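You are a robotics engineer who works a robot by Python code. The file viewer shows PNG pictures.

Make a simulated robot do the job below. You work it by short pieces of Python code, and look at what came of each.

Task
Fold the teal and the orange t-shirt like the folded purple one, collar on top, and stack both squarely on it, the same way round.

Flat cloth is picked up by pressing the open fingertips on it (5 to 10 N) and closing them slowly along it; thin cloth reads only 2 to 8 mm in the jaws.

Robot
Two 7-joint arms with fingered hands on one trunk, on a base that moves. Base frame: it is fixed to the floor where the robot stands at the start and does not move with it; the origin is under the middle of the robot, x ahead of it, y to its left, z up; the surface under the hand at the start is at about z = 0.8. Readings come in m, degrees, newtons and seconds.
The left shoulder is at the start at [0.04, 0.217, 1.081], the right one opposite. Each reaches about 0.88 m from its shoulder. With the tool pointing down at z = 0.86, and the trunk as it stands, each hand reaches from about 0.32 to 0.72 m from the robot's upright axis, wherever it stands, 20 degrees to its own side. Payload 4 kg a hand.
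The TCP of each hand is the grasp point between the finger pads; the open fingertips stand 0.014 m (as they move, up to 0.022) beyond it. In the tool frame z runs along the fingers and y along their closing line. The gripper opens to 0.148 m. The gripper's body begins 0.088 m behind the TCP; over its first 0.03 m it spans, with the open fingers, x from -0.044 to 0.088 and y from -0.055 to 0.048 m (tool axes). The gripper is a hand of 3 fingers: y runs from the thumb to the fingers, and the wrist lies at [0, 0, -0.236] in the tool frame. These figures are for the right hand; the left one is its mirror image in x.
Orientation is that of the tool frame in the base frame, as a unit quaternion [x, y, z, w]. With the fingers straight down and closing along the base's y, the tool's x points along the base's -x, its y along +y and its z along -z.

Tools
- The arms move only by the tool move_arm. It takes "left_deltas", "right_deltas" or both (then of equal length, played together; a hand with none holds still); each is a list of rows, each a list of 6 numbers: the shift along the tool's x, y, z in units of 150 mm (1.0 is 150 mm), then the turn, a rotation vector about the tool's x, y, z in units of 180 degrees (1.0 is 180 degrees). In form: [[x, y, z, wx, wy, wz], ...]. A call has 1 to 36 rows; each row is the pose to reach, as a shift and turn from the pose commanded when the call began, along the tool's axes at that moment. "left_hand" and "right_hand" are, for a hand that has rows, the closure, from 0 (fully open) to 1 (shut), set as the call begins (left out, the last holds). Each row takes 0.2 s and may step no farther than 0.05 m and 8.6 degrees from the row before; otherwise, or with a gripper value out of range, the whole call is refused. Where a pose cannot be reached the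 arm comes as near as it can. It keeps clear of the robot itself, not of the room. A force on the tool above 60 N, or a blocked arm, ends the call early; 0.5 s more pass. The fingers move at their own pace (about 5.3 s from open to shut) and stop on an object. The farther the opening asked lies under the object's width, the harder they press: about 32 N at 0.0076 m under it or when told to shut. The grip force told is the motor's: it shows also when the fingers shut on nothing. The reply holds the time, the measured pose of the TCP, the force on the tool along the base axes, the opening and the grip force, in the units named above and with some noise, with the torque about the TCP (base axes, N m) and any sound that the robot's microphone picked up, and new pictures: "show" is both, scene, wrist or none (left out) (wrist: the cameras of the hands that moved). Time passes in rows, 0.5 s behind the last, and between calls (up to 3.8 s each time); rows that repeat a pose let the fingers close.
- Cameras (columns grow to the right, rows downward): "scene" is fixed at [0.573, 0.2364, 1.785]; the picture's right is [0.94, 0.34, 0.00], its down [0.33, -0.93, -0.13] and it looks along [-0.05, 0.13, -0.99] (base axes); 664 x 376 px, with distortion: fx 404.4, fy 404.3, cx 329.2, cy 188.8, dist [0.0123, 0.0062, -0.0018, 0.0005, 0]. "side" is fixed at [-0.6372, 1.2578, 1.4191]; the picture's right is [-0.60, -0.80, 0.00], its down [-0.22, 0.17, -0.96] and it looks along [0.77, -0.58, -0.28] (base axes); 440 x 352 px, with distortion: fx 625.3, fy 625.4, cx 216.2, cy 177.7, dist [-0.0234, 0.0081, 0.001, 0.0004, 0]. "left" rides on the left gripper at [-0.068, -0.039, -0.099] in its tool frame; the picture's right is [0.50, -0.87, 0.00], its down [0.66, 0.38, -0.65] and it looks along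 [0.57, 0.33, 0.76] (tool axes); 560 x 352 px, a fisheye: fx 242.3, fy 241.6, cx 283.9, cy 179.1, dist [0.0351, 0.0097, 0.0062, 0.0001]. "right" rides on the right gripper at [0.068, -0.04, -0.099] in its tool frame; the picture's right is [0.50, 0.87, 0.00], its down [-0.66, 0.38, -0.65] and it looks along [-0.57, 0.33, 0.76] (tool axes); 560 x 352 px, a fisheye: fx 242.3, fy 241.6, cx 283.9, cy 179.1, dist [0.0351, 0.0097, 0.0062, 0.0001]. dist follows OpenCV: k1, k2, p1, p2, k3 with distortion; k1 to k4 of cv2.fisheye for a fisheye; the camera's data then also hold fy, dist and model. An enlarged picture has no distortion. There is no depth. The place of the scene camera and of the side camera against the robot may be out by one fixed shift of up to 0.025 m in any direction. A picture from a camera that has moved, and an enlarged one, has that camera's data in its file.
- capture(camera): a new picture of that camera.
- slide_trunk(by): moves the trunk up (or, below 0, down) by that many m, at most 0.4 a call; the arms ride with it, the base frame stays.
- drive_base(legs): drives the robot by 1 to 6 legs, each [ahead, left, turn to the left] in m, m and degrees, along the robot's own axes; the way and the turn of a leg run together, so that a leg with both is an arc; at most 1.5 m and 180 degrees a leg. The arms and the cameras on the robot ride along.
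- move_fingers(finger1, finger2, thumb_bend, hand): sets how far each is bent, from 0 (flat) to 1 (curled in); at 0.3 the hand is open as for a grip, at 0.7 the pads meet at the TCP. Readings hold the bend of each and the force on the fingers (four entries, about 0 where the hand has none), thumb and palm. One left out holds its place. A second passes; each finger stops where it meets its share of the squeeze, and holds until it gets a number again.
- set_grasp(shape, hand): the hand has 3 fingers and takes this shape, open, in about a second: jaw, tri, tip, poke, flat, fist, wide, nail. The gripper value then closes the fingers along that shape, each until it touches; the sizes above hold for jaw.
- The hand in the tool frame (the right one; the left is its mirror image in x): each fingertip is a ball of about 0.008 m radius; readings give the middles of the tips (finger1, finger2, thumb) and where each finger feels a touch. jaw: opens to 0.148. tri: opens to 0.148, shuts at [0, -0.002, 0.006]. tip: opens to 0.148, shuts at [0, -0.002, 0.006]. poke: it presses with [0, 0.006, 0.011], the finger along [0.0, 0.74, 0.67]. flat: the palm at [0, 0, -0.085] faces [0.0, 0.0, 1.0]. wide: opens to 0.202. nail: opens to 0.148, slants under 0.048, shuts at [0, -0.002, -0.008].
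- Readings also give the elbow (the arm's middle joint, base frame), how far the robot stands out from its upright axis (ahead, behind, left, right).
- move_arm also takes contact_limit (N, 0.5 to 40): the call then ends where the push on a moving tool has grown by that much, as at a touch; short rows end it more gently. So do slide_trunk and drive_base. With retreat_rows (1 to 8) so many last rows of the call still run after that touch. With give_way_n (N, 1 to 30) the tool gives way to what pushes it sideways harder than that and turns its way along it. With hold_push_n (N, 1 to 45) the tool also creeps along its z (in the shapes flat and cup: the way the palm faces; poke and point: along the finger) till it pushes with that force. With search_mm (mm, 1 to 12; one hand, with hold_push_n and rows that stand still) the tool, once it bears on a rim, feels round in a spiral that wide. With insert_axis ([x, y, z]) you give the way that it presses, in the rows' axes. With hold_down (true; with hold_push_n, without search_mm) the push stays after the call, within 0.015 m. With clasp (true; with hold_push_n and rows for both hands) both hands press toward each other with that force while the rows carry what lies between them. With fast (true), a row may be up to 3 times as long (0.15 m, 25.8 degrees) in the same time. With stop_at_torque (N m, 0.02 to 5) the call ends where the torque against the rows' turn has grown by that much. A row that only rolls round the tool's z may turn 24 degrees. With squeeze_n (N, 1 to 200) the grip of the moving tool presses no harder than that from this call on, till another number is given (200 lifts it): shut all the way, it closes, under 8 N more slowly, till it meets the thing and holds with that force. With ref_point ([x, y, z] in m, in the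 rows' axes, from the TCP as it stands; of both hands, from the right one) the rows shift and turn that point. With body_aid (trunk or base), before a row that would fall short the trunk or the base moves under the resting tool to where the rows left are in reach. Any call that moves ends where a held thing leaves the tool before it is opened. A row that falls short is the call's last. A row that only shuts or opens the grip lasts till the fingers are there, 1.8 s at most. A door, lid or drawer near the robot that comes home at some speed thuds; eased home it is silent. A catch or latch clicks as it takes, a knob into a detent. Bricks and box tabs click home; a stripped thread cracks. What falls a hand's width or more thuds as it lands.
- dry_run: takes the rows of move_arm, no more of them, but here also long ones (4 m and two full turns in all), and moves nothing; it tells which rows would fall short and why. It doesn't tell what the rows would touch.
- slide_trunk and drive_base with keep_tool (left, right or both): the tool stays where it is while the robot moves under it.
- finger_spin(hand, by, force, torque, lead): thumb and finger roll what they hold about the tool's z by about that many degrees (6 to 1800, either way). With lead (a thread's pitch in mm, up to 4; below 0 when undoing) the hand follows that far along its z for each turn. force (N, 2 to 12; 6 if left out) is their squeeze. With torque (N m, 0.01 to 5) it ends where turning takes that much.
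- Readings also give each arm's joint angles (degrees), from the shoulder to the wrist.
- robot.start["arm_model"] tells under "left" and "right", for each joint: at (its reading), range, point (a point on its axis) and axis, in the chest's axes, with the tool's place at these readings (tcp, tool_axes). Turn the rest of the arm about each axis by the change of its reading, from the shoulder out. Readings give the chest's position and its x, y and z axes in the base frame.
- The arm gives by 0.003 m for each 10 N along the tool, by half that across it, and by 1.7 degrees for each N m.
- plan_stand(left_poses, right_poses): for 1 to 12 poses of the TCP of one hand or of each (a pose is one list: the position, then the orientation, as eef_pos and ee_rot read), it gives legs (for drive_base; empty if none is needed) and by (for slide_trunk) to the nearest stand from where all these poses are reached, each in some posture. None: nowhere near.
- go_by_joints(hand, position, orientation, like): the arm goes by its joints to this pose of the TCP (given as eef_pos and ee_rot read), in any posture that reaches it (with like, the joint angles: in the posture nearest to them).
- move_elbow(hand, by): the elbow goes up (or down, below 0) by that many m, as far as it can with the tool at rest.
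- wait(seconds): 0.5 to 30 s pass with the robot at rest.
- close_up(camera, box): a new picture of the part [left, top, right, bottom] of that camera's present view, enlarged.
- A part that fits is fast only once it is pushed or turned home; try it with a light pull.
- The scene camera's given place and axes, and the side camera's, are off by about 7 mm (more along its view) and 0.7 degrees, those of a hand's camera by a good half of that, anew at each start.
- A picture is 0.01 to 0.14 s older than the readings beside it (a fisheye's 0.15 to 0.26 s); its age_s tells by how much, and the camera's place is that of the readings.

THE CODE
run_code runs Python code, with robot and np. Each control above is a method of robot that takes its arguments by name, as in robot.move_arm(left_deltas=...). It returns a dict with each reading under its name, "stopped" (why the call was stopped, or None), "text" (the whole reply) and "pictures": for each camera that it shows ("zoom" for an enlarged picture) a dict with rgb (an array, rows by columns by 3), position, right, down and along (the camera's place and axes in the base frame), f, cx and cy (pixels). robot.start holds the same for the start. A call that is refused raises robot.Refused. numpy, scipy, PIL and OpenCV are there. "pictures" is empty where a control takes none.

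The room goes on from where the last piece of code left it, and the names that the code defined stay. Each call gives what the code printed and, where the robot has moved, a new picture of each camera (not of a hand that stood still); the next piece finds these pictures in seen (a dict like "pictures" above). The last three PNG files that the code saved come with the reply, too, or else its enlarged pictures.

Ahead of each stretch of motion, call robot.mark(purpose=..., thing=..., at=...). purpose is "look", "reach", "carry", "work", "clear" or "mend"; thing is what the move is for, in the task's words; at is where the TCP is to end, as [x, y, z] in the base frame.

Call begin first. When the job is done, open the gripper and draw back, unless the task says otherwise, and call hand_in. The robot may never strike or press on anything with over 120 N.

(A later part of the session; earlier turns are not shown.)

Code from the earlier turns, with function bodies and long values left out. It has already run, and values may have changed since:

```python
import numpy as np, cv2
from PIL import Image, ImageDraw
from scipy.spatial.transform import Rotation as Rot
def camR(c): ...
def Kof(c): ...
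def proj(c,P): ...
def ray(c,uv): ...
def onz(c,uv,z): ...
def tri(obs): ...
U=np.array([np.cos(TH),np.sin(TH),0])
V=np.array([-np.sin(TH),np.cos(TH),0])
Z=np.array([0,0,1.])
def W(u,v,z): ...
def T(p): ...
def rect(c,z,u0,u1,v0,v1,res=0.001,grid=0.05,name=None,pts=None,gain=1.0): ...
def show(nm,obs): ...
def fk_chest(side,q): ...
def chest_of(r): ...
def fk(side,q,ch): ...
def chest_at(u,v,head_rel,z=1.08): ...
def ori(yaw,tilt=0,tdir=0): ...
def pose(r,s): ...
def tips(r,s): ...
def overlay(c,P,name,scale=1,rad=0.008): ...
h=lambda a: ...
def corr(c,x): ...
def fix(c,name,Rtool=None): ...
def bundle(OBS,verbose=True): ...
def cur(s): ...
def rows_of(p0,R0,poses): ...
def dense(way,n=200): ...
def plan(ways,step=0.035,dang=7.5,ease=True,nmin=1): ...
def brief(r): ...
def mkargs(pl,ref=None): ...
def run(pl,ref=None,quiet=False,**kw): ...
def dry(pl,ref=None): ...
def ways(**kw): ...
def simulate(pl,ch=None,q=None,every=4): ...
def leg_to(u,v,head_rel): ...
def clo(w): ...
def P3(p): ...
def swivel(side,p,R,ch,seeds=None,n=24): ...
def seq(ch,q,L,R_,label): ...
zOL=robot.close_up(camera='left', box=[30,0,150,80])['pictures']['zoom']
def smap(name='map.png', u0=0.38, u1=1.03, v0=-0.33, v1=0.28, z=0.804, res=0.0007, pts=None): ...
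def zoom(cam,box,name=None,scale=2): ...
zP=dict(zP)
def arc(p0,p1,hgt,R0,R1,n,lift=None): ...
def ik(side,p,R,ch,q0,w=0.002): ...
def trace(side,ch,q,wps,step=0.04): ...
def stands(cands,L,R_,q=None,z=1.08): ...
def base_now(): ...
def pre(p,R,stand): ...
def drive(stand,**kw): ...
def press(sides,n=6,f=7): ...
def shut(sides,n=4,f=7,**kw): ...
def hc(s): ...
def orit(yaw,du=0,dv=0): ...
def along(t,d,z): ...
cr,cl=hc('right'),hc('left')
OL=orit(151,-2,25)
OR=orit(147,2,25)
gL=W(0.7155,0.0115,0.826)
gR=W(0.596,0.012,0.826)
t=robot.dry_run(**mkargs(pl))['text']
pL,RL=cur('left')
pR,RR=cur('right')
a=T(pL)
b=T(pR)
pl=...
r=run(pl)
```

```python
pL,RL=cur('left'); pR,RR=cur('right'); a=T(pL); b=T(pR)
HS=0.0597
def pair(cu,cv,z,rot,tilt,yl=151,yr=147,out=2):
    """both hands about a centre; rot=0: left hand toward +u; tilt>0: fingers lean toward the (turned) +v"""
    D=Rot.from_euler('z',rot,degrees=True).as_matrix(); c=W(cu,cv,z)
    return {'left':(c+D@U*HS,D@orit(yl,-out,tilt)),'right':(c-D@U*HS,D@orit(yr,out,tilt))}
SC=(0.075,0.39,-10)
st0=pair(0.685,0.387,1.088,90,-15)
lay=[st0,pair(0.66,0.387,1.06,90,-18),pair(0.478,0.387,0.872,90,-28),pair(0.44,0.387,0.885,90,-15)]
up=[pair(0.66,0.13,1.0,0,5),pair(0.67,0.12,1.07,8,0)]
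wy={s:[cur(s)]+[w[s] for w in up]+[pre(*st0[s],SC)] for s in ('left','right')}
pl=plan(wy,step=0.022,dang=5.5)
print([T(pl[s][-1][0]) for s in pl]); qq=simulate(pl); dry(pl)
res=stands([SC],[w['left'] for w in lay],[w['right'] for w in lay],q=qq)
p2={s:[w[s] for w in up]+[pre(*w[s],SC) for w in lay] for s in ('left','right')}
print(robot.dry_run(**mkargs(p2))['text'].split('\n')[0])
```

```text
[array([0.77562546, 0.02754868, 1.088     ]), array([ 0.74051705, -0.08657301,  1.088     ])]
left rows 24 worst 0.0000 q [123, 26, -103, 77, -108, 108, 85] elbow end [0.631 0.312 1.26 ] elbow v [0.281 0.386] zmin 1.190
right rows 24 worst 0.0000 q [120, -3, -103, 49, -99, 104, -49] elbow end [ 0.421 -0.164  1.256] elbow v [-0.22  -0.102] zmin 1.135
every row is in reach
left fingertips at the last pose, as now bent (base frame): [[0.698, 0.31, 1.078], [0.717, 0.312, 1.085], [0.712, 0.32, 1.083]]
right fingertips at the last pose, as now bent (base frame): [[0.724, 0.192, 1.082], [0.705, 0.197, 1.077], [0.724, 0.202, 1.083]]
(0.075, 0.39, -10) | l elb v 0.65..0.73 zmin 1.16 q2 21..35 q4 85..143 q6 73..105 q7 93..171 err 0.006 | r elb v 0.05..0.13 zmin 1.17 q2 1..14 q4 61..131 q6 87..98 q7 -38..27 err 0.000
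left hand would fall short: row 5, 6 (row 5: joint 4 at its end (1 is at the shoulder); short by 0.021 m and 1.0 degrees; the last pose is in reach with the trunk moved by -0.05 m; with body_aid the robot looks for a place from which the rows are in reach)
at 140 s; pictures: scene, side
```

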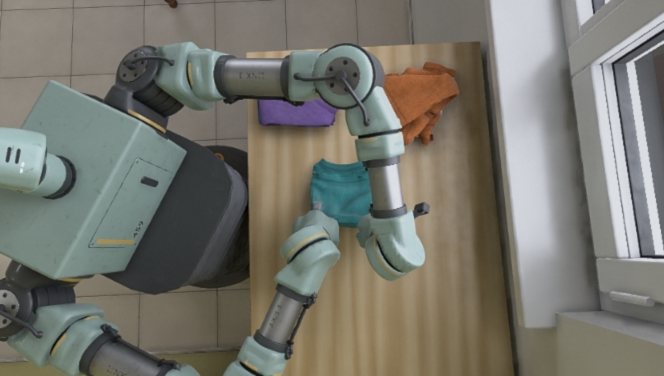

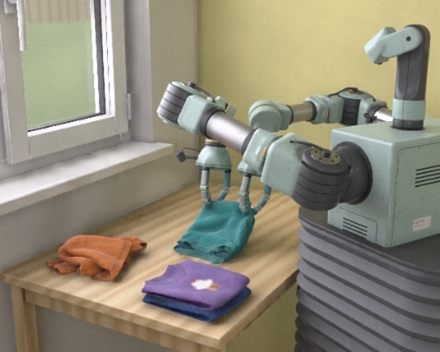

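```python
st0=pair(0.675,0.387,1.085,90,-20)
lay=[st0,pair(0.655,0.387,1.06,90,-21),pair(0.478,0.387,0.872,90,-28),pair(0.44,0.387,0.885,90,-15)]
for SC in [(0.05,0.40,5),(0.06,0.40,10),(0.05,0.42,0),(0.07,0.37,15)]:
    wy={s:[cur(s)]+[w[s] for w in up]+[pre(*st0[s],SC)] for s in ('left','right')}
    pl=plan(wy,step=0.03,dang=7)
    print([np.round(T(pl[s][-1][0]),3) for s in pl]); qq=simulate(pl)
    res=stands([SC],[w['left'] for w in lay],[w['right'] for w in lay],q=qq)
    p2={s:[w[s] for w in up]+[pre(*w[s],SC) for w in lay] for s in ('left','right')}
    print(robot.dry_run(**mkargs(p2))['text'].split('\n')[0])
```

```text
[array([ 0.73 , -0.14 ,  1.085]), array([ 0.667, -0.241,  1.085])]
left rows 21 worst 0.0000 q [119, 5, -100, 60, -107, 101, 79] elbow end [0.601 0.176 1.252] elbow v [0.176 0.385] zmin 1.192
right rows 21 worst 0.0000 q [124, 21, -107, 75, -105, 98, -31] elbow end [ 0.332 -0.293  1.268] elbow v [-0.293 -0.103] zmin 1.138
(0.05, 0.4, 5) | l elb v 0.66..0.73 zmin 1.16 q2 7..17 q4 67..129 q6 91..97 q7 85..142 err 0.000 | r elb v 0.05..0.09 zmin 1.18 q2 23..31 q4 81..139 q6 89..95 q7 -25..32 err 0.000
every row is in reach
[array([ 0.695, -0.181,  1.085]), array([ 0.623, -0.276,  1.085])]
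left rows 22 worst 0.0000 q [119, -1, -99, 56, -105, 100, 77] elbow end [0.582 0.143 1.251] elbow v [0.143 0.385] zmin 1.192
right rows 22 worst 0.0000 q [127, 29, -108, 84, -106, 99, -26] elbow end [ 0.291 -0.323  1.271] elbow v [-0.323 -0.103] zmin 1.138
(0.06, 0.4, 10) | l elb v 0.66..0.73 zmin 1.16 q2 1..12 q4 64..127 q6 90..97 q7 84..141 err 0.000 | r elb v 0.05..0.11 zmin 1.18 q2 25..36 q4 89..143 q6 74..97 q7 -20..49 err 0.003
right hand would fall short: row 5, 6 (row 5: joint 4 at its end (1 is at the shoulder); short by 0.012 m and 1.0 degrees; another posture of the arm reaches the last pose; with body_aid the robot looks for a place from which the rows are in reach)
[array([ 0.744, -0.108,  1.085]), array([ 0.69 , -0.215,  1.085])]
left rows 20 worst 0.0000 q [119, 9, -100, 65, -108, 102, 84] elbow end [0.611 0.203 1.255] elbow v [0.203 0.386] zmin 1.192
right rows 20 worst 0.0000 q [122, 17, -106, 71, -103, 98, -35] elbow end [ 0.353 -0.274  1.265] elbow v [-0.274 -0.103] zmin 1.138
(0.05, 0.42, 0) | l elb v 0.68..0.73 zmin 1.16 q2 11..19 q4 71..130 q6 94..99 q7 90..146 err 0.000 | r elb v 0.05..0.11 zmin 1.17 q2 19..29 q4 77..137 q6 88..94 q7 -29..27 err 0.000
every row is in reach
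[array([ 0.676, -0.196,  1.085]), array([ 0.596, -0.285,  1.085])]
left rows 22 worst 0.0000 q [119, -3, -98, 56, -104, 99, 74] elbow end [0.577 0.134 1.251] elbow v [0.134 0.385] zmin 1.192
right rows 22 worst 0.0000 q [129, 32, -109, 89, -107, 101, -20] elbow end [ 0.271 -0.333  1.275] elbow v [-0.333 -0.103] zmin 1.138
(0.07, 0.37, 15) | l elb v 0.64..0.73 zmin 1.16 q2 0..12 q4 64..128 q6 88..96 q7 81..138 err 0.000 | r elb v 0.04..0.13 zmin 1.20 q2 22..37 q4 94..143 q6 70..98 q7 -14..55 err 0.008
right hand would fall short: row 5, 6 (row 5: joint 4 at its end (1 is at the shoulder); short by 0.03 m and 1.0 degrees; the last pose is in reach with the trunk moved by -0.05 m; with body_aid the robot looks for a place from which the rows are in reach)
at 140 s; pictures: scene, side
```

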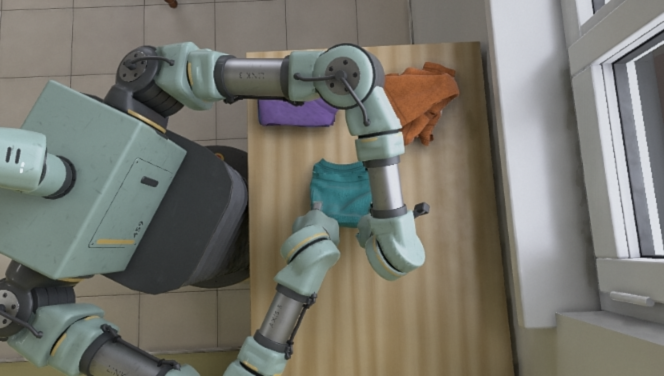

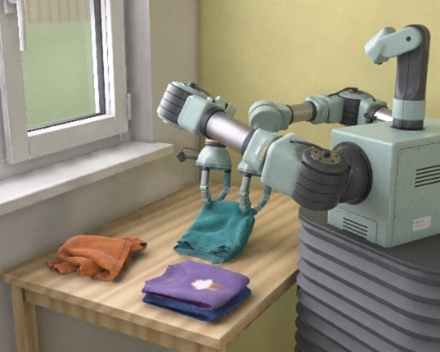

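```python
SC=(0.05,0.41,3)
mid=pair(0.68,0.11,1.088,74,-20)
up=[pair(0.66,0.125,1.0,0,5),pair(0.665,0.125,1.07,8,0)]
wy={s:[cur(s)]+[w[s] for w in up]+[mid[s]] for s in ('left','right')}
pl=plan(wy,step=0.02,dang=5.5); qq=simulate(pl); t=robot.dry_run(**mkargs(pl))['text']; print(t)
if t.startswith('every'):
    r=run(pl); zoom('side',[130,80,330,290],'b.png');
```

```text
left rows 24 worst 0.0000 q [133, 51, -101, 115, -112, 112, 98] elbow end [0.602 0.47  1.249] elbow v [0.28 0.47] zmin 1.190
right rows 24 worst 0.0000 q [126, -5, -95, 79, -102, 98, -15] elbow end [ 0.404 -0.146  1.291] elbow v [-0.221 -0.099] zmin 1.135
every row is in reach
left fingertips at the last pose, as now bent (base frame): [[0.574, 0.41, 1.077], [0.591, 0.413, 1.086], [0.587, 0.421, 1.083]]
right fingertips at the last pose, as now bent (base frame): [[0.601, 0.292, 1.082], [0.582, 0.297, 1.076], [0.601, 0.302, 1.084]]
l uvz [0.6958 0.1675 1.088 ] yaw -133.9 z [ 0.32 -0.12 -0.94] F [0.1 0.2 0.8] w 0.0 g 14.2 elb [0.6  0.47 1.25] q [133, 50, -100, 115, -112, 113, 98]
r uvz [0.6638 0.052  1.0879] yaw -137.2 z [ 0.34 -0.06 -0.94] F [-1.3  1.5 -1. ] w 0.0 g 14.6 elb [ 0.399 -0.147  1.295] q [127, -4, -95, 80, -101, 97, -14]
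t 145.7 base [0.176 0.153] head -27.1 chest z 1.0798
   left joints allow a turn about the tool's z of [270.0, -100.0]
   right joints allow a turn about the tool's z of [210.0, -150.0]
at 146 s; pictures: scene, right, left, side, b.png
```

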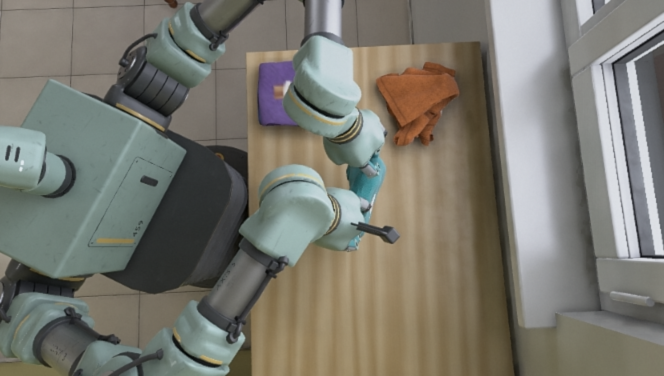

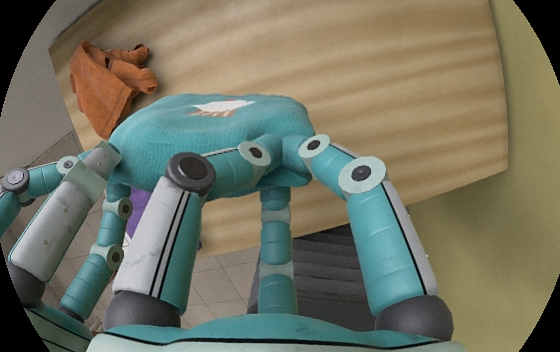

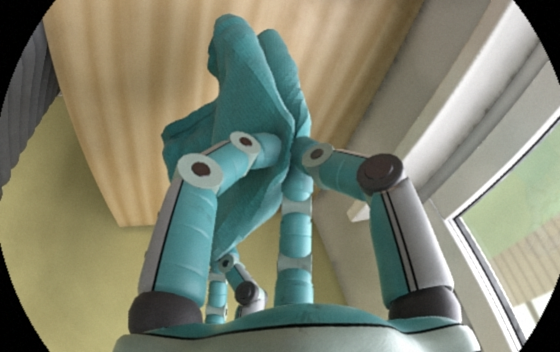

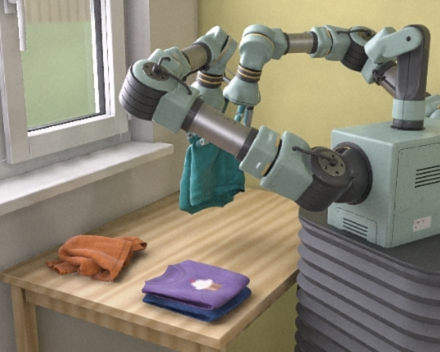

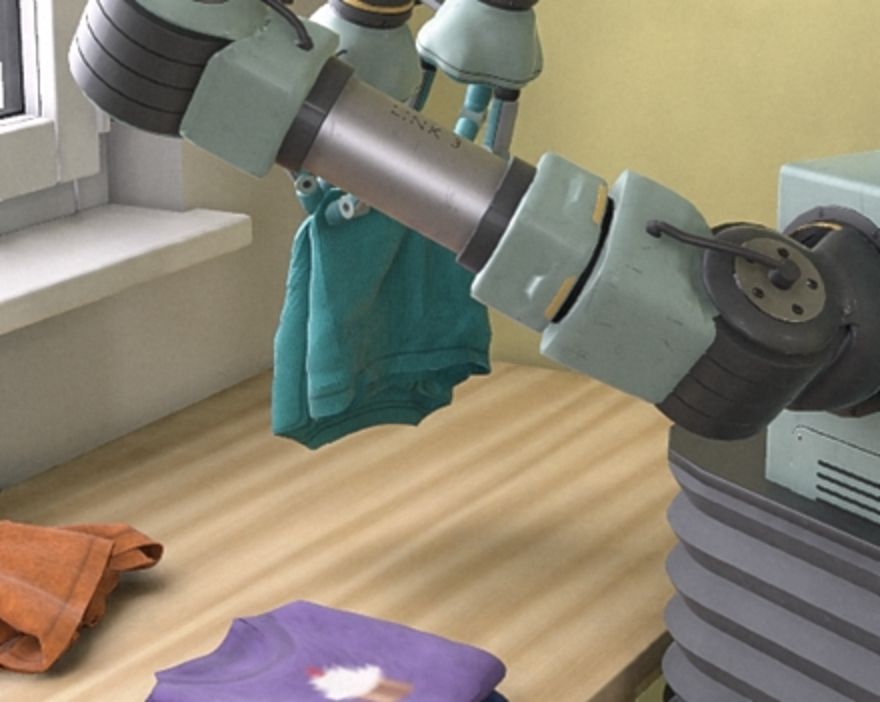

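```python
zs=zoom('side',[130,80,330,290])
def onplane(c,uv,p0,n):
    d=ray(c,uv)[0]; return c['position']+d*((p0-c['position'])@n)/(d@n)
n_=Rot.from_euler('z',74,degrees=True).apply(V); c0=W(0.68,0.11,1.0)
for nm,uv in [('tip L',(313,449)),('tip R',(417,425)),('sh L',(274,433)),('hem L',(313,418)),('hem R',(490,372))]:
    print(nm,[np.round(T(onplane(zs,h(uv),c0+n_*o,n_)),3) for o in (-0.015,0.015)])
zq=zoom('side',[130,245,270,335])
for nm,a_,b_ in [('collar R',(484,256),(124,97)),('collar L',(476,122),(47,149)),('cherry',(334,190),(196,151)),('cup1',(235,222),(290,159)),('cup2',(232,171),(270,178)),('fold corner L',(181,89),(260,238)),('sh R',(459,320),(186,80))]:
    show(nm,[(zP,a_),(zq,b_)])
```

```text
tip L [array([0.712, 0.168, 0.89 ]), array([0.69 , 0.201, 0.904])]
tip R [array([0.682, 0.063, 0.884]), array([0.661, 0.099, 0.898])]
sh L [array([0.723, 0.204, 0.912]), array([0.701, 0.236, 0.925])]
hem L [array([0.712, 0.167, 0.915]), array([0.69 , 0.2  , 0.928])]
hem R [array([ 0.66 , -0.015,  0.911]), array([0.639, 0.022, 0.924])]
collar R [0.658 0.348 0.832] [0.48  0.569 0.832] [0.0017 0.0017]
collar L [0.657 0.44  0.829] [0.444 0.654 0.829] [0.0014 0.0014]
cherry [0.563 0.396 0.832] [0.374 0.578 0.832] [0.0012 0.0012]
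cup1 [0.499 0.376 0.833] [0.322 0.536 0.833] [0.0005 0.0005]
cup2 [0.496 0.41  0.834] [0.307 0.566 0.834] [0.0021 0.0021]
fold corner L [0.464 0.471 0.827] [0.254 0.611 0.827] [0.0003 0.0003]
sh R [0.637 0.303 0.834] [0.477 0.52  0.834] [0.0051 0.0051]
at 146 s; pictures: 204_zoom.png, 205_zoom.png
```

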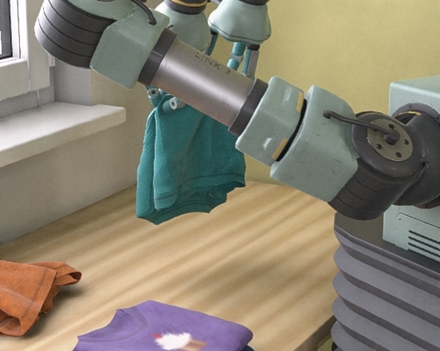

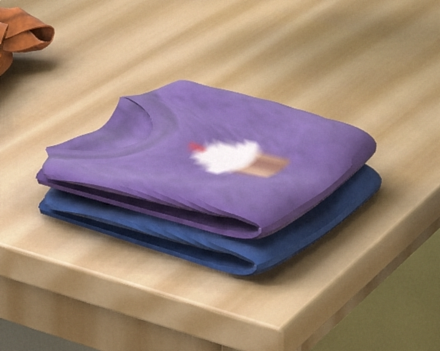

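```python
M=(0.086,0.304,-13)
r=drive(M,keep_tool='both')
if not r.get('stopped'):
    r=drive(SC)
```

```text
l uvz [0.6967 0.1686 1.0874] yaw -133.9 z [ 0.32 -0.12 -0.94] F [-0.   0.4  0.6] w 0.0 g 14.5 elb [0.489 0.443 1.256] q [119, 6, -99, 62, -108, 102, 81]
r uvz [0.665  0.0535 1.0874] yaw -137.0 z [ 0.34 -0.06 -0.94] F [-1.4  1.4 -0.2] w 0.0 g 14.2 elb [ 0.345 -0.079  1.272] q [124, 20, -107, 74, -103, 98, -33]
t 150.7 base [0.087 0.303] head -12.8 chest z 1.0792
l uvz [0.6708 0.4507 1.0886] yaw -118.0 z [ 0.35 -0.03 -0.94] F [-0.3  0.3  0.9] w 0.0 g 14.4 elb [0.397 0.656 1.256] q [120, 6, -99, 62, -108, 102, 81]
r uvz [0.6717 0.3316 1.089 ] yaw -120.9 z [ 0.34  0.03 -0.94] F [-1.8  0.2 -0.4] w 0.0 g 14.3 elb [0.403 0.114 1.272] q [124, 20, -107, 74, -103, 98, -33]
t 152.8 base [0.05  0.407] head 3.2 chest z 1.0793
at 153 s; pictures: scene, right, left, side
```

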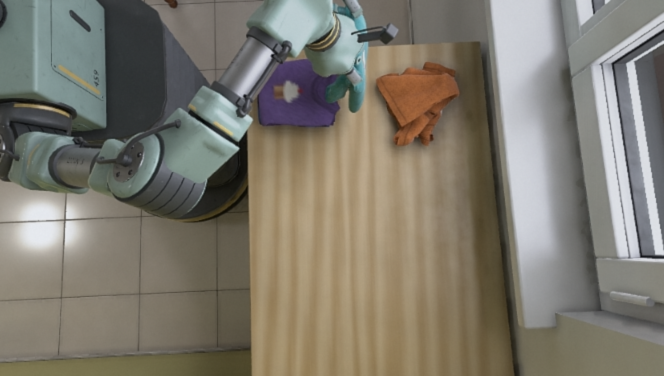

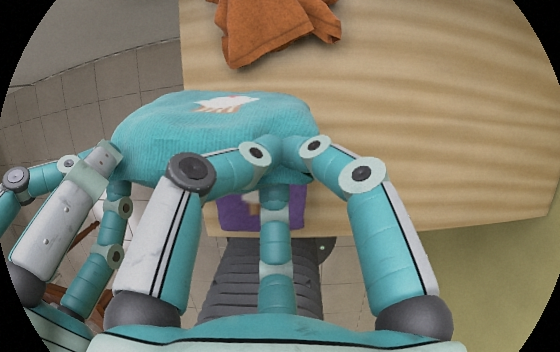

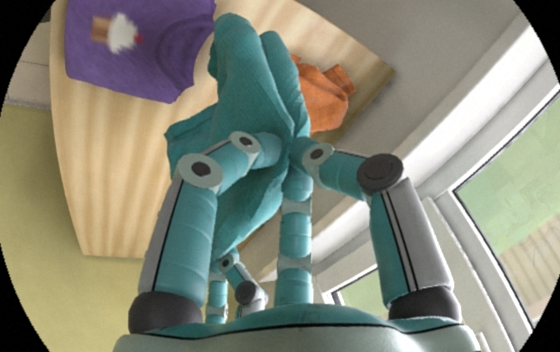

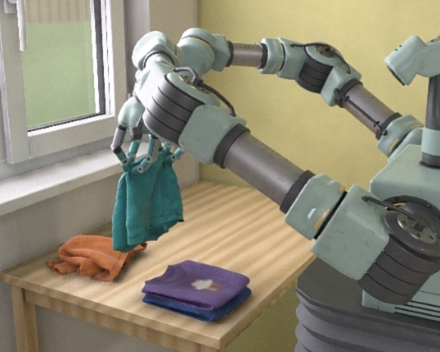

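```python
zs=zoom('side',[90,130,270,330],'a.png'); zc=zoom('scene',[290,0,400,130],'b.png'); zl=zoom('left',[150,0,350,200],'c.png',1)
```

```text
at 154 s; pictures: a.png, b.png, c.png
```

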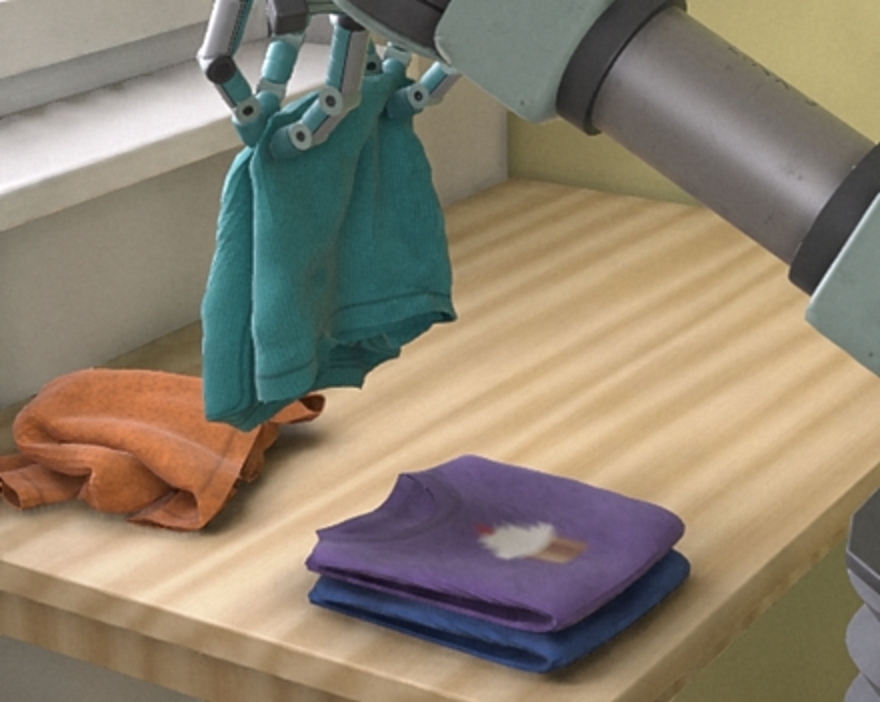

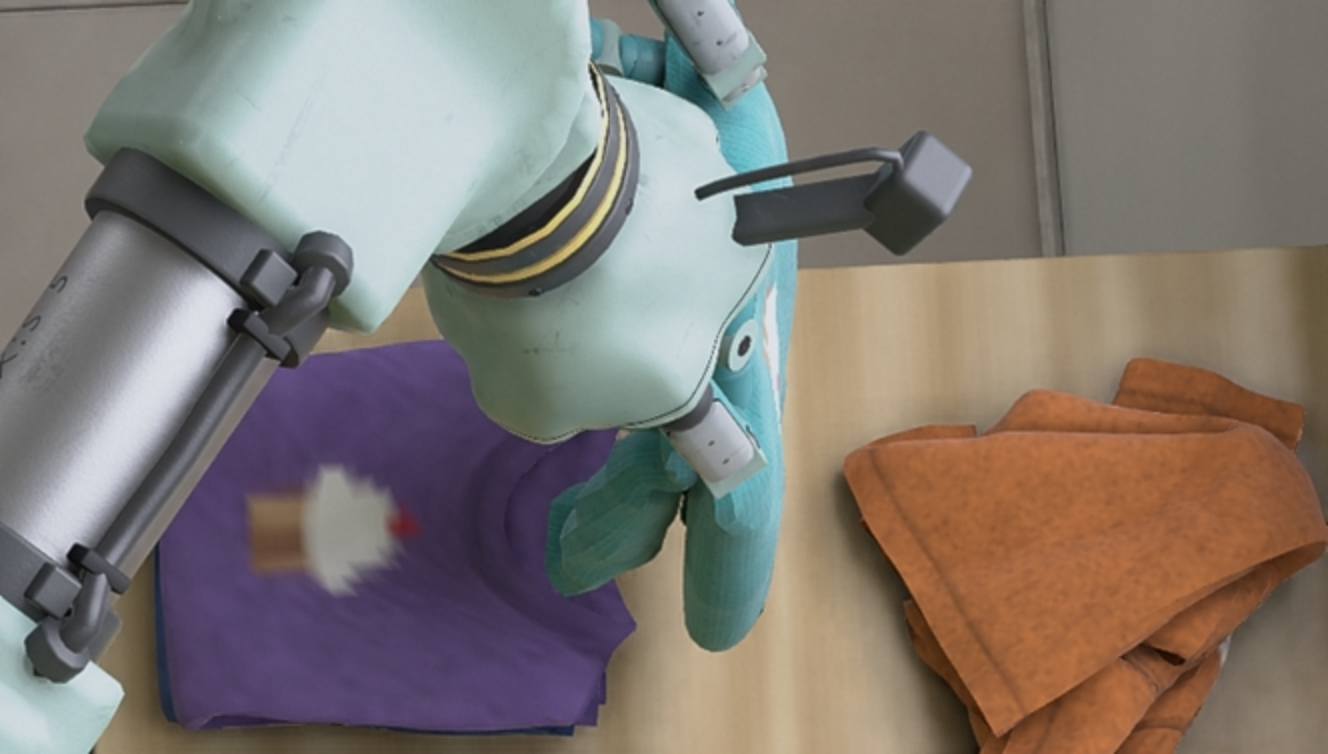

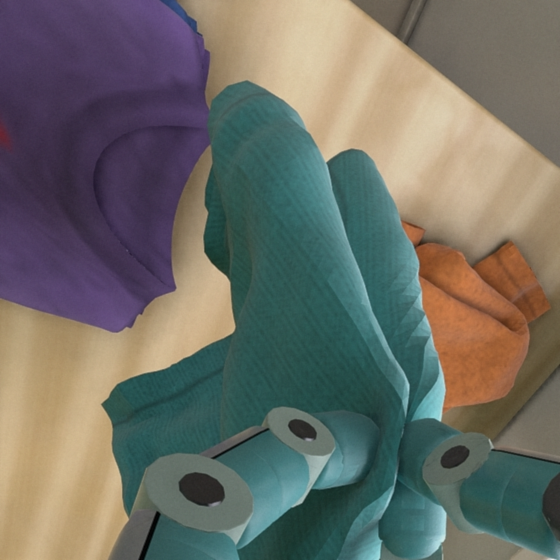

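```python
VC=0.391
lay=[pair(0.688,VC,1.03,90,-20),pair(0.678,VC,1.002,90,-21),pair(0.63,VC,0.992,90,-24),pair(0.575,VC,0.978,90,-27)]
pl=plan({s:[cur(s)]+[w[s] for w in lay] for s in ('left','right')},step=0.014,dang=4); simulate(pl); t=robot.dry_run(**mkargs(pl))['text']; print(t)
if t.startswith('every'):
    r=run(pl); zs=zoom('side',[110,180,280,335],'a.png'); zc=zoom('scene',[250,20,400,140],'b.png')
```

```text
left rows 16 worst 0.0000 q [112, 18, -98, 107, -125, 94, 120] elbow end [0.404 0.73  1.211] elbow v [0.655 0.73 ] zmin 1.205
right rows 16 worst 0.0000 q [119, 30, -107, 115, -121, 89, 6] elbow end [0.405 0.055 1.233] elbow v [0.055 0.118] zmin 1.225
every row is in reach
left fingertips at the last pose, as now bent (base frame): [[0.359, 0.628, 0.966], [0.374, 0.634, 0.976], [0.368, 0.641, 0.973]]
right fingertips at the last pose, as now bent (base frame): [[0.415, 0.519, 0.972], [0.397, 0.523, 0.965], [0.413, 0.53, 0.974]]
l uvz [0.5758 0.4502 0.9771] yaw -116.6 z [ 0.45 -0.03 -0.89] F [0.1 0.2 1.4] w 0.0 g 14.4 elb [0.402 0.73  1.214] q [113, 18, -99, 107, -125, 94, 120]
r uvz [0.5756 0.3313 0.9771] yaw -119.9 z [ 0.45  0.04 -0.89] F [-1.6 -0.3 -0.6] w 0.0 g 14.5 elb [0.403 0.054 1.235] q [119, 30, -107, 116, -121, 89, 7]
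t 158.7 base [0.05  0.407] head 3.2 chest z 1.0792
   left joints allow a turn about the tool's z of [300.0, -80.0]
   right joints allow a turn about the tool's z of [200.0, -190.0]
at 160 s; pictures: scene, right, left, side, a.png, b.png
```

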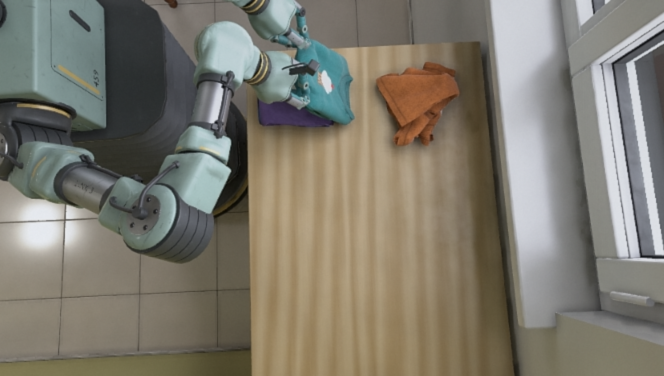

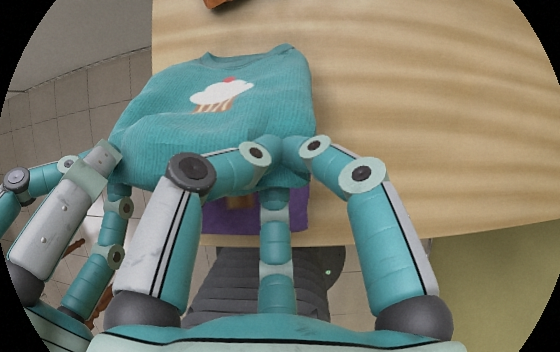

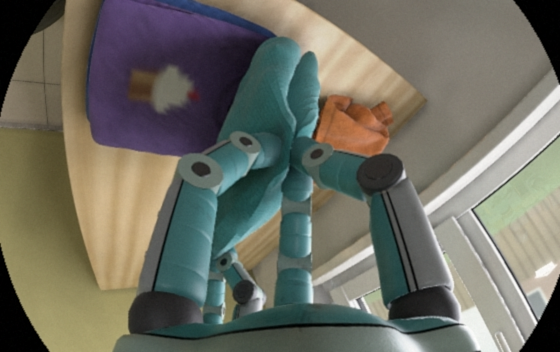

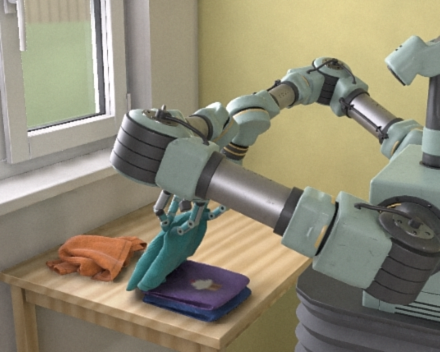

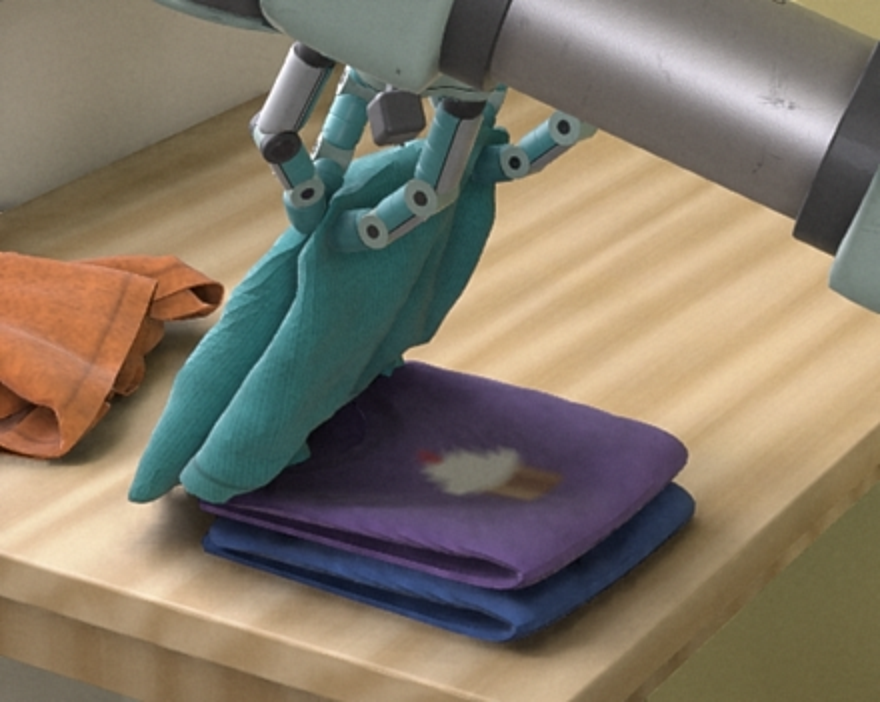

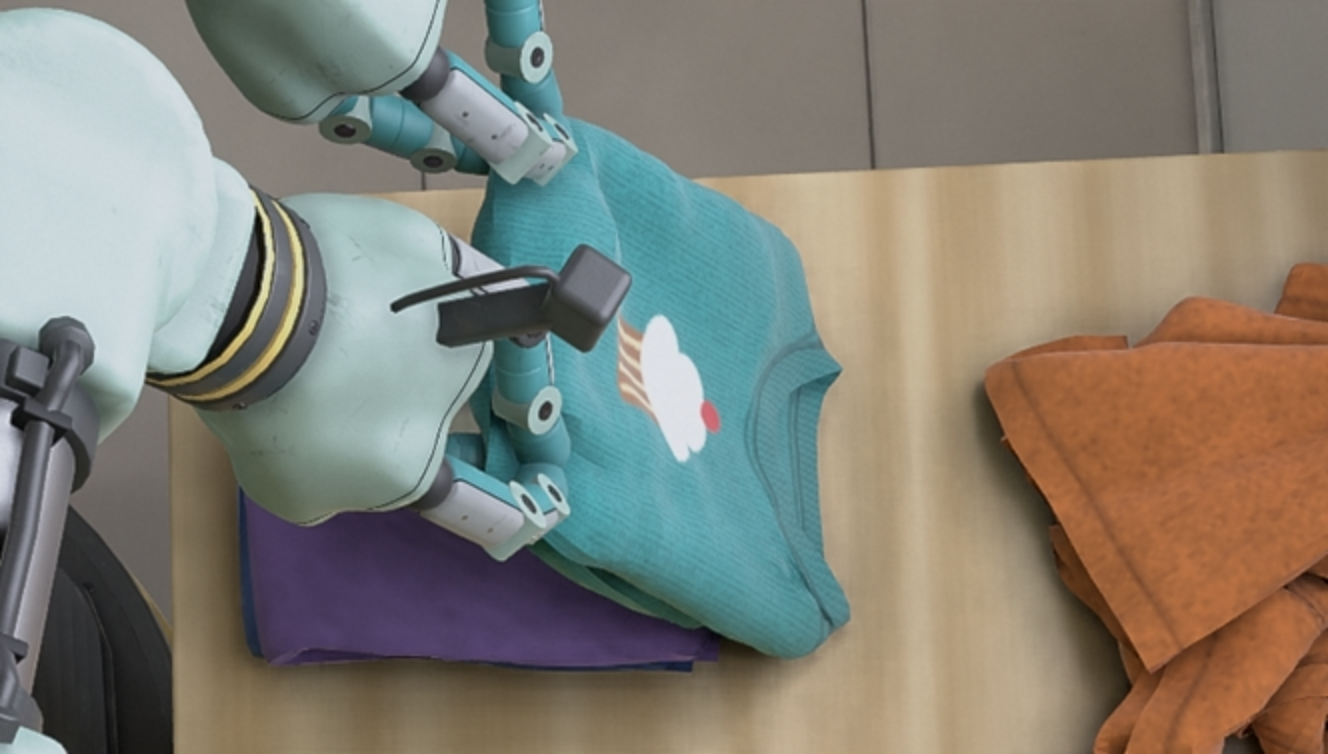

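```python
for uv in [(848,620),(841,370),(790,658),(800,255)]: print([np.round(T(onz(zc,h(uv),z)),3) for z in (0.812,0.83)])
show('sh L',[(zc,h((800,255))),(zs,h((133,500)))])
lay=[pair(0.525,VC+0.002,0.945,90,-31),pair(0.488,VC+0.002,0.905,90,-33),pair(0.470,VC+0.002,0.868,90,-34)]
pl=plan({s:[cur(s)]+[w[s] for w in lay] for s in ('left','right')},step=0.013,dang=4); simulate(pl); t=robot.dry_run(**mkargs(pl))['text']; print(t)
```

```text
[array([0.694, 0.327, 0.812]), array([0.692, 0.321, 0.83 ])]
[array([0.695, 0.43 , 0.812]), array([0.694, 0.422, 0.83 ])]
[array([0.67 , 0.312, 0.812]), array([0.669, 0.307, 0.83 ])]
[array([0.681, 0.479, 0.812]), array([0.68, 0.47, 0.83])]
sh L [0.679 0.475 0.817] [0.451 0.695 0.817] [0.0021 0.0021]
left rows 14 worst 0.0000 q [105, 14, -109, 136, -154, 102, 153] elbow end [0.425 0.707 1.163] elbow v [0.707 0.735] zmin 1.163
right rows 14 worst 0.0001 q [111, 22, -117, 143, -154, 98, 43] elbow end [0.439 0.098 1.189] elbow v [0.053 0.098] zmin 1.189
every row is in reach
left fingertips at the last pose, as now bent (base frame): [[0.262, 0.591, 0.856], [0.275, 0.596, 0.868], [0.269, 0.603, 0.865]]
right fingertips at the last pose, as now bent (base frame): [[0.318, 0.482, 0.863], [0.3, 0.486, 0.854], [0.315, 0.492, 0.865]]
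at 160 s; pictures: scene, side
```

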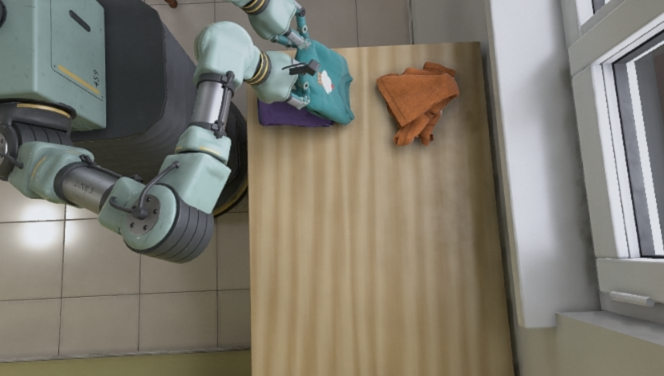

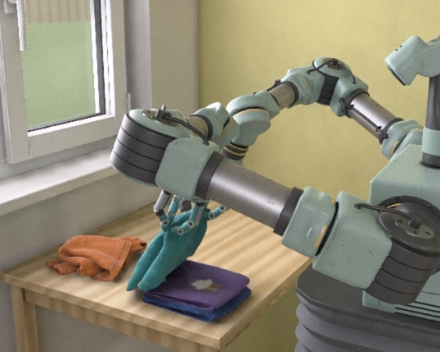

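```python
lay=[pair(0.525,VC,0.945,90,-29),pair(0.488,VC,0.905,90,-30),pair(0.470,VC,0.868,90,-30)]
pl=plan({s:[cur(s)]+[w[s] for w in lay] for s in ('left','right')},step=0.013,dang=4)
r=run(pl); zs=zoom('side',[110,220,280,335],'a.png'); smap(u0=0.40,u1=0.80,v0=0.24,v1=0.55,z=0.855,res=0.0005);
```

```text
l uvz [0.4693 0.4503 0.8692] yaw -116.0 z [ 0.5  -0.03 -0.87] F [0.2 0.6 2.2] w 0.0 g 14.5 elb [0.423 0.713 1.164] q [105, 15, -106, 134, -147, 100, 150]
r uvz [0.4697 0.3318 0.869 ] yaw -119.3 z [ 0.5   0.03 -0.87] F [-1.5 -0.   0.1] w 0.0 g 14.4 elb [0.434 0.081 1.184] q [110, 25, -114, 142, -148, 97, 38]
t 163.0 base [0.05  0.407] head 3.2 chest z 1.0801
   left joints allow a turn about the tool's z of [360.0, -40.0]
   right joints allow a turn about the tool's z of [160.0, -250.0]
at 164 s; pictures: scene, right, left, side, a.png, map.png
```

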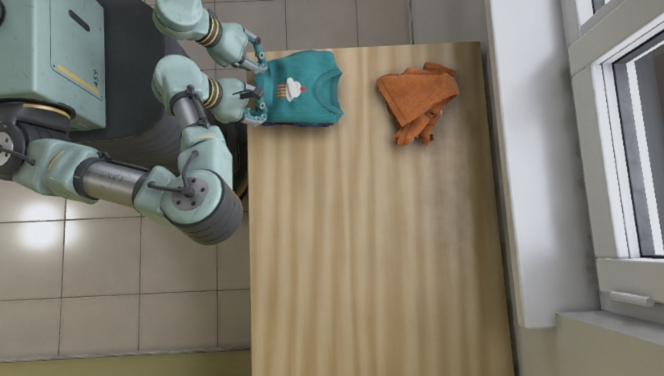

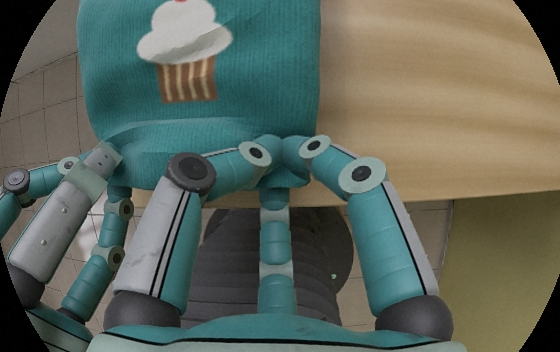

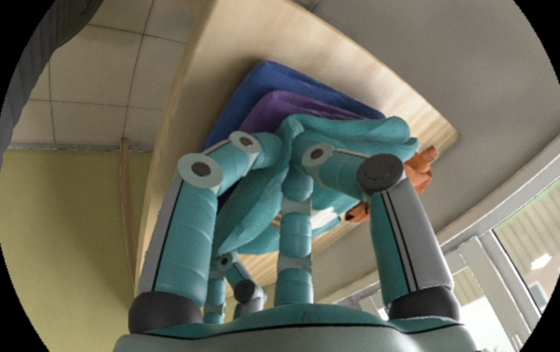

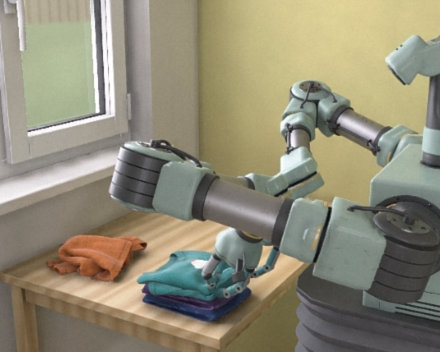

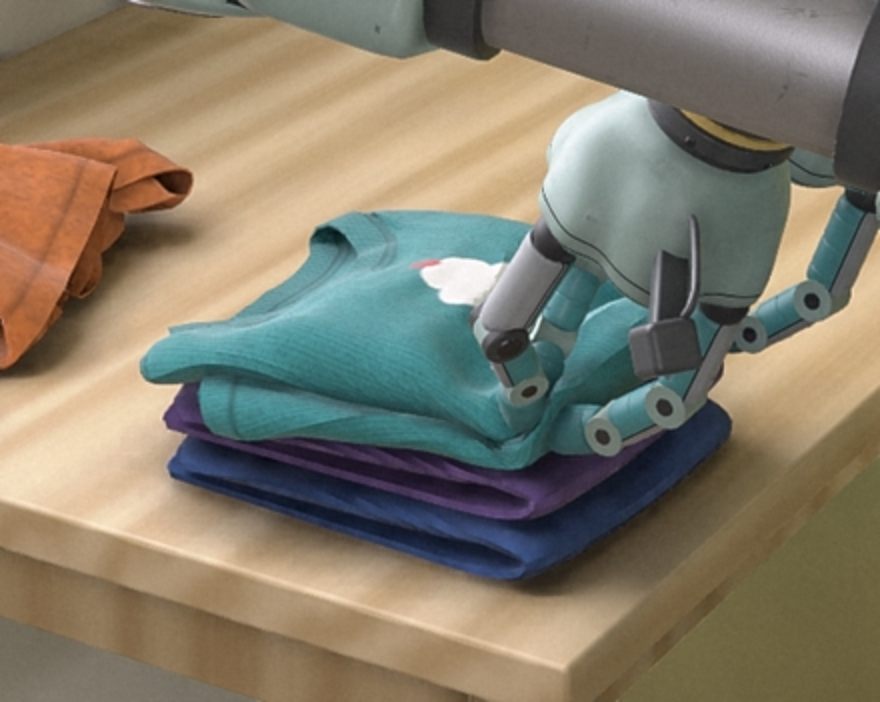

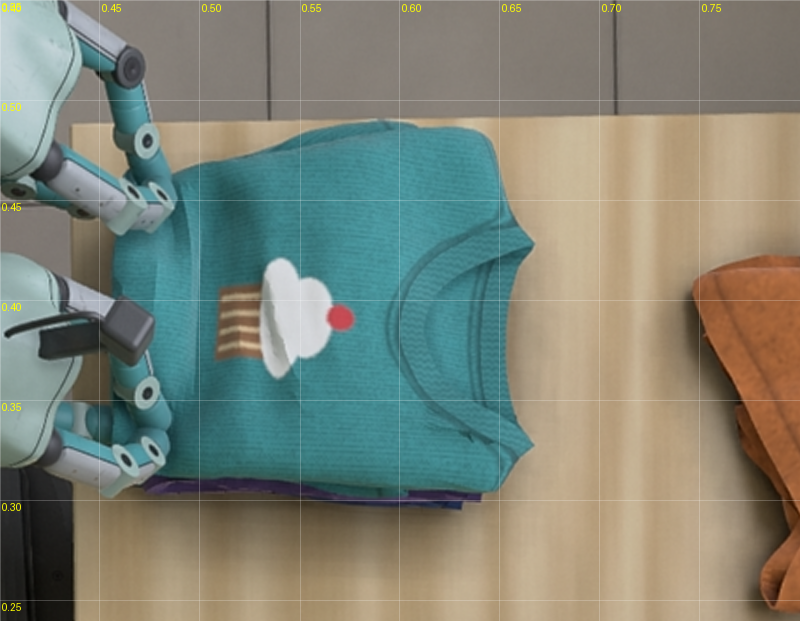

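```python
lay=[pair(0.458,VC,0.870,90,-27),pair(0.430,VC,0.872,90,-17),pair(0.428,VC,0.93,90,-8)]
pl=plan({s:[cur(s)]+[w[s] for w in lay] for s in ('left','right')},step=0.012,dang=4)
pl={s:[cur(s)]*2+pl[s] for s in pl}
simulate(pl); t=robot.dry_run(**mkargs(pl))['text']; print(t)
if t.startswith('every'):
    robot.mark(purpose='clear',thing='folded teal t-shirt',at=P3(lay[-1]['right'][0]))
    r=run(pl,left_hand=clo(0.042),right_hand=clo(0.042)); zs=zoom('side',[110,220,280,335],'a.png'); smap(u0=0.40,u1=1.0,v0=0.2,v1=0.55,z=0.855,res=0.0005);
```

```text
left rows 12 worst 0.0000 q [107, 20, -92, 123, -114, 100, 130] elbow end [0.411 0.737 1.184] elbow v [0.714 0.737] zmin 1.156
right rows 12 worst 0.0000 q [113, 31, -100, 131, -110, 94, 16] elbow end [0.415 0.048 1.206] elbow v [0.048 0.08 ] zmin 1.179
every row is in reach
left fingertips at the last pose, as now bent (base frame): [[0.219, 0.572, 0.92], [0.237, 0.578, 0.925], [0.23, 0.585, 0.923]]
right fingertips at the last pose, as now bent (base frame): [[0.277, 0.463, 0.922], [0.257, 0.466, 0.921], [0.275, 0.473, 0.924]]
l uvz [0.4281 0.4513 0.9291] yaw -118.6 z [ 0.14 -0.03 -0.99] F [-0.1 -0.2  0.4] w 0.0424 g 0.1 elb [0.409 0.737 1.189] q [108, 19, -93, 124, -113, 100, 131]
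r uvz [0.428  0.3315 0.9291] yaw -122.6 z [ 0.14  0.03 -0.99] F [-1.   0.2 -0.4] w 0.0438 g 0.1 elb [0.41  0.049 1.213] q [115, 31, -100, 132, -109, 93, 17]
t 171.9 base [0.05  0.407] head 3.2 chest z 1.0788
   left joints allow a turn about the tool's z of [300.0, -80.0]
   right joints allow a turn about the tool's z of [190.0, -190.0]
at 172 s; pictures: scene, right, left, side, a.png, map.png
```

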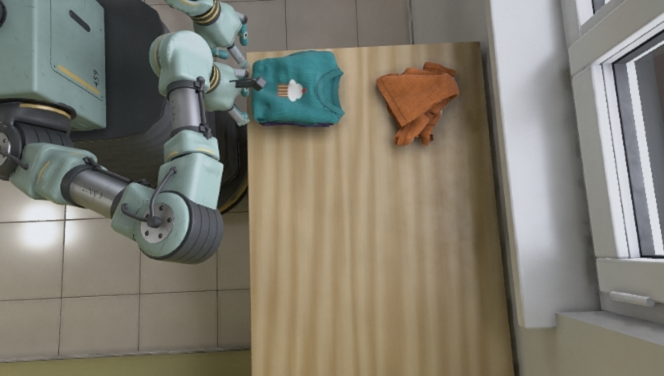

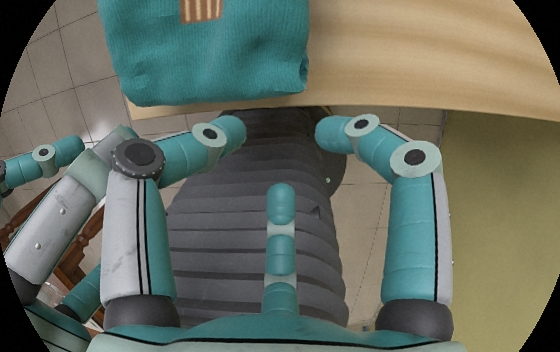

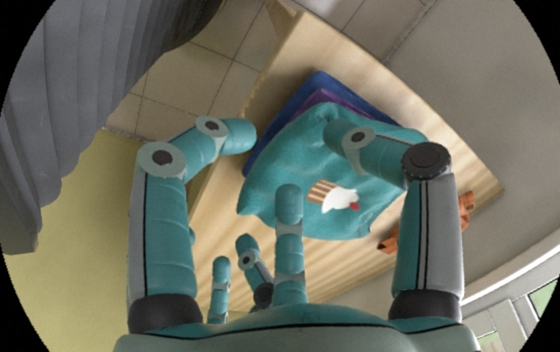

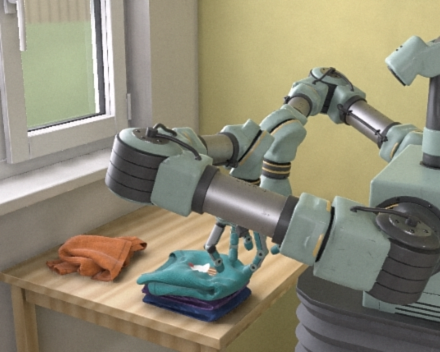

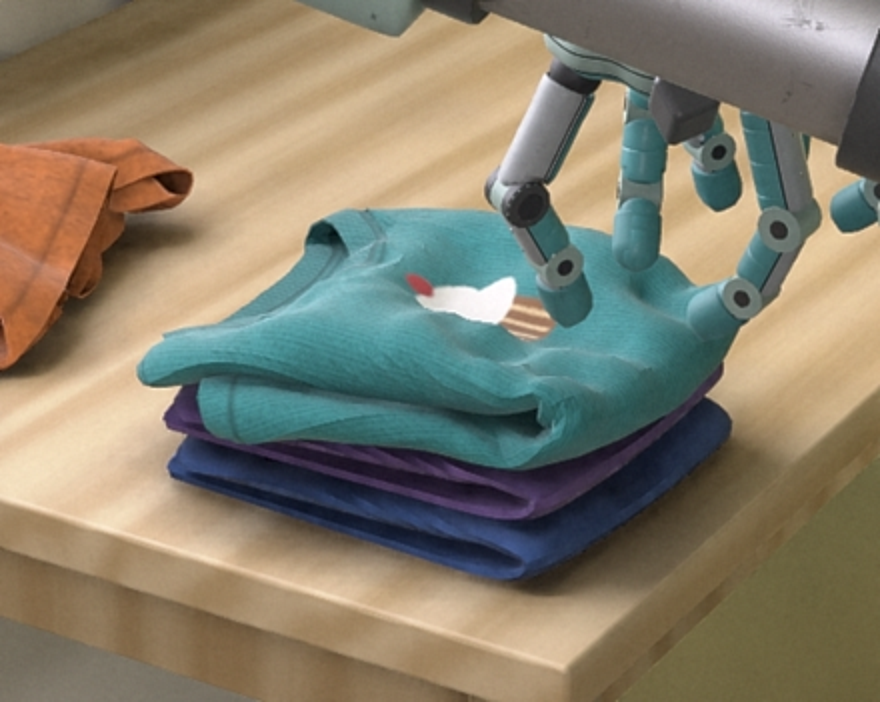

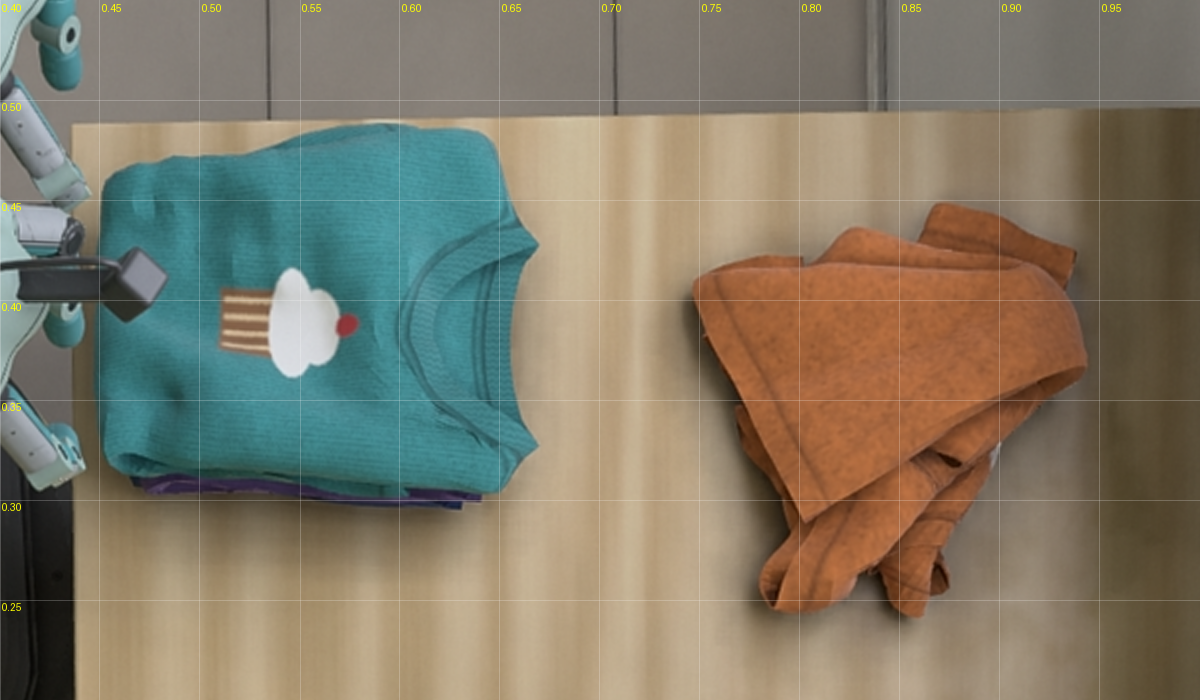

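```python
zo=zoom('scene',[368,52,472,154],'a.png'); zso=zoom('side',[40,222,152,292],'b.png')
Image.fromarray(zOL['rgb']).resize((1000,1000),Image.BICUBIC).save('c.png')
```

```text
at 172 s; pictures: a.png, b.png, c.png
```

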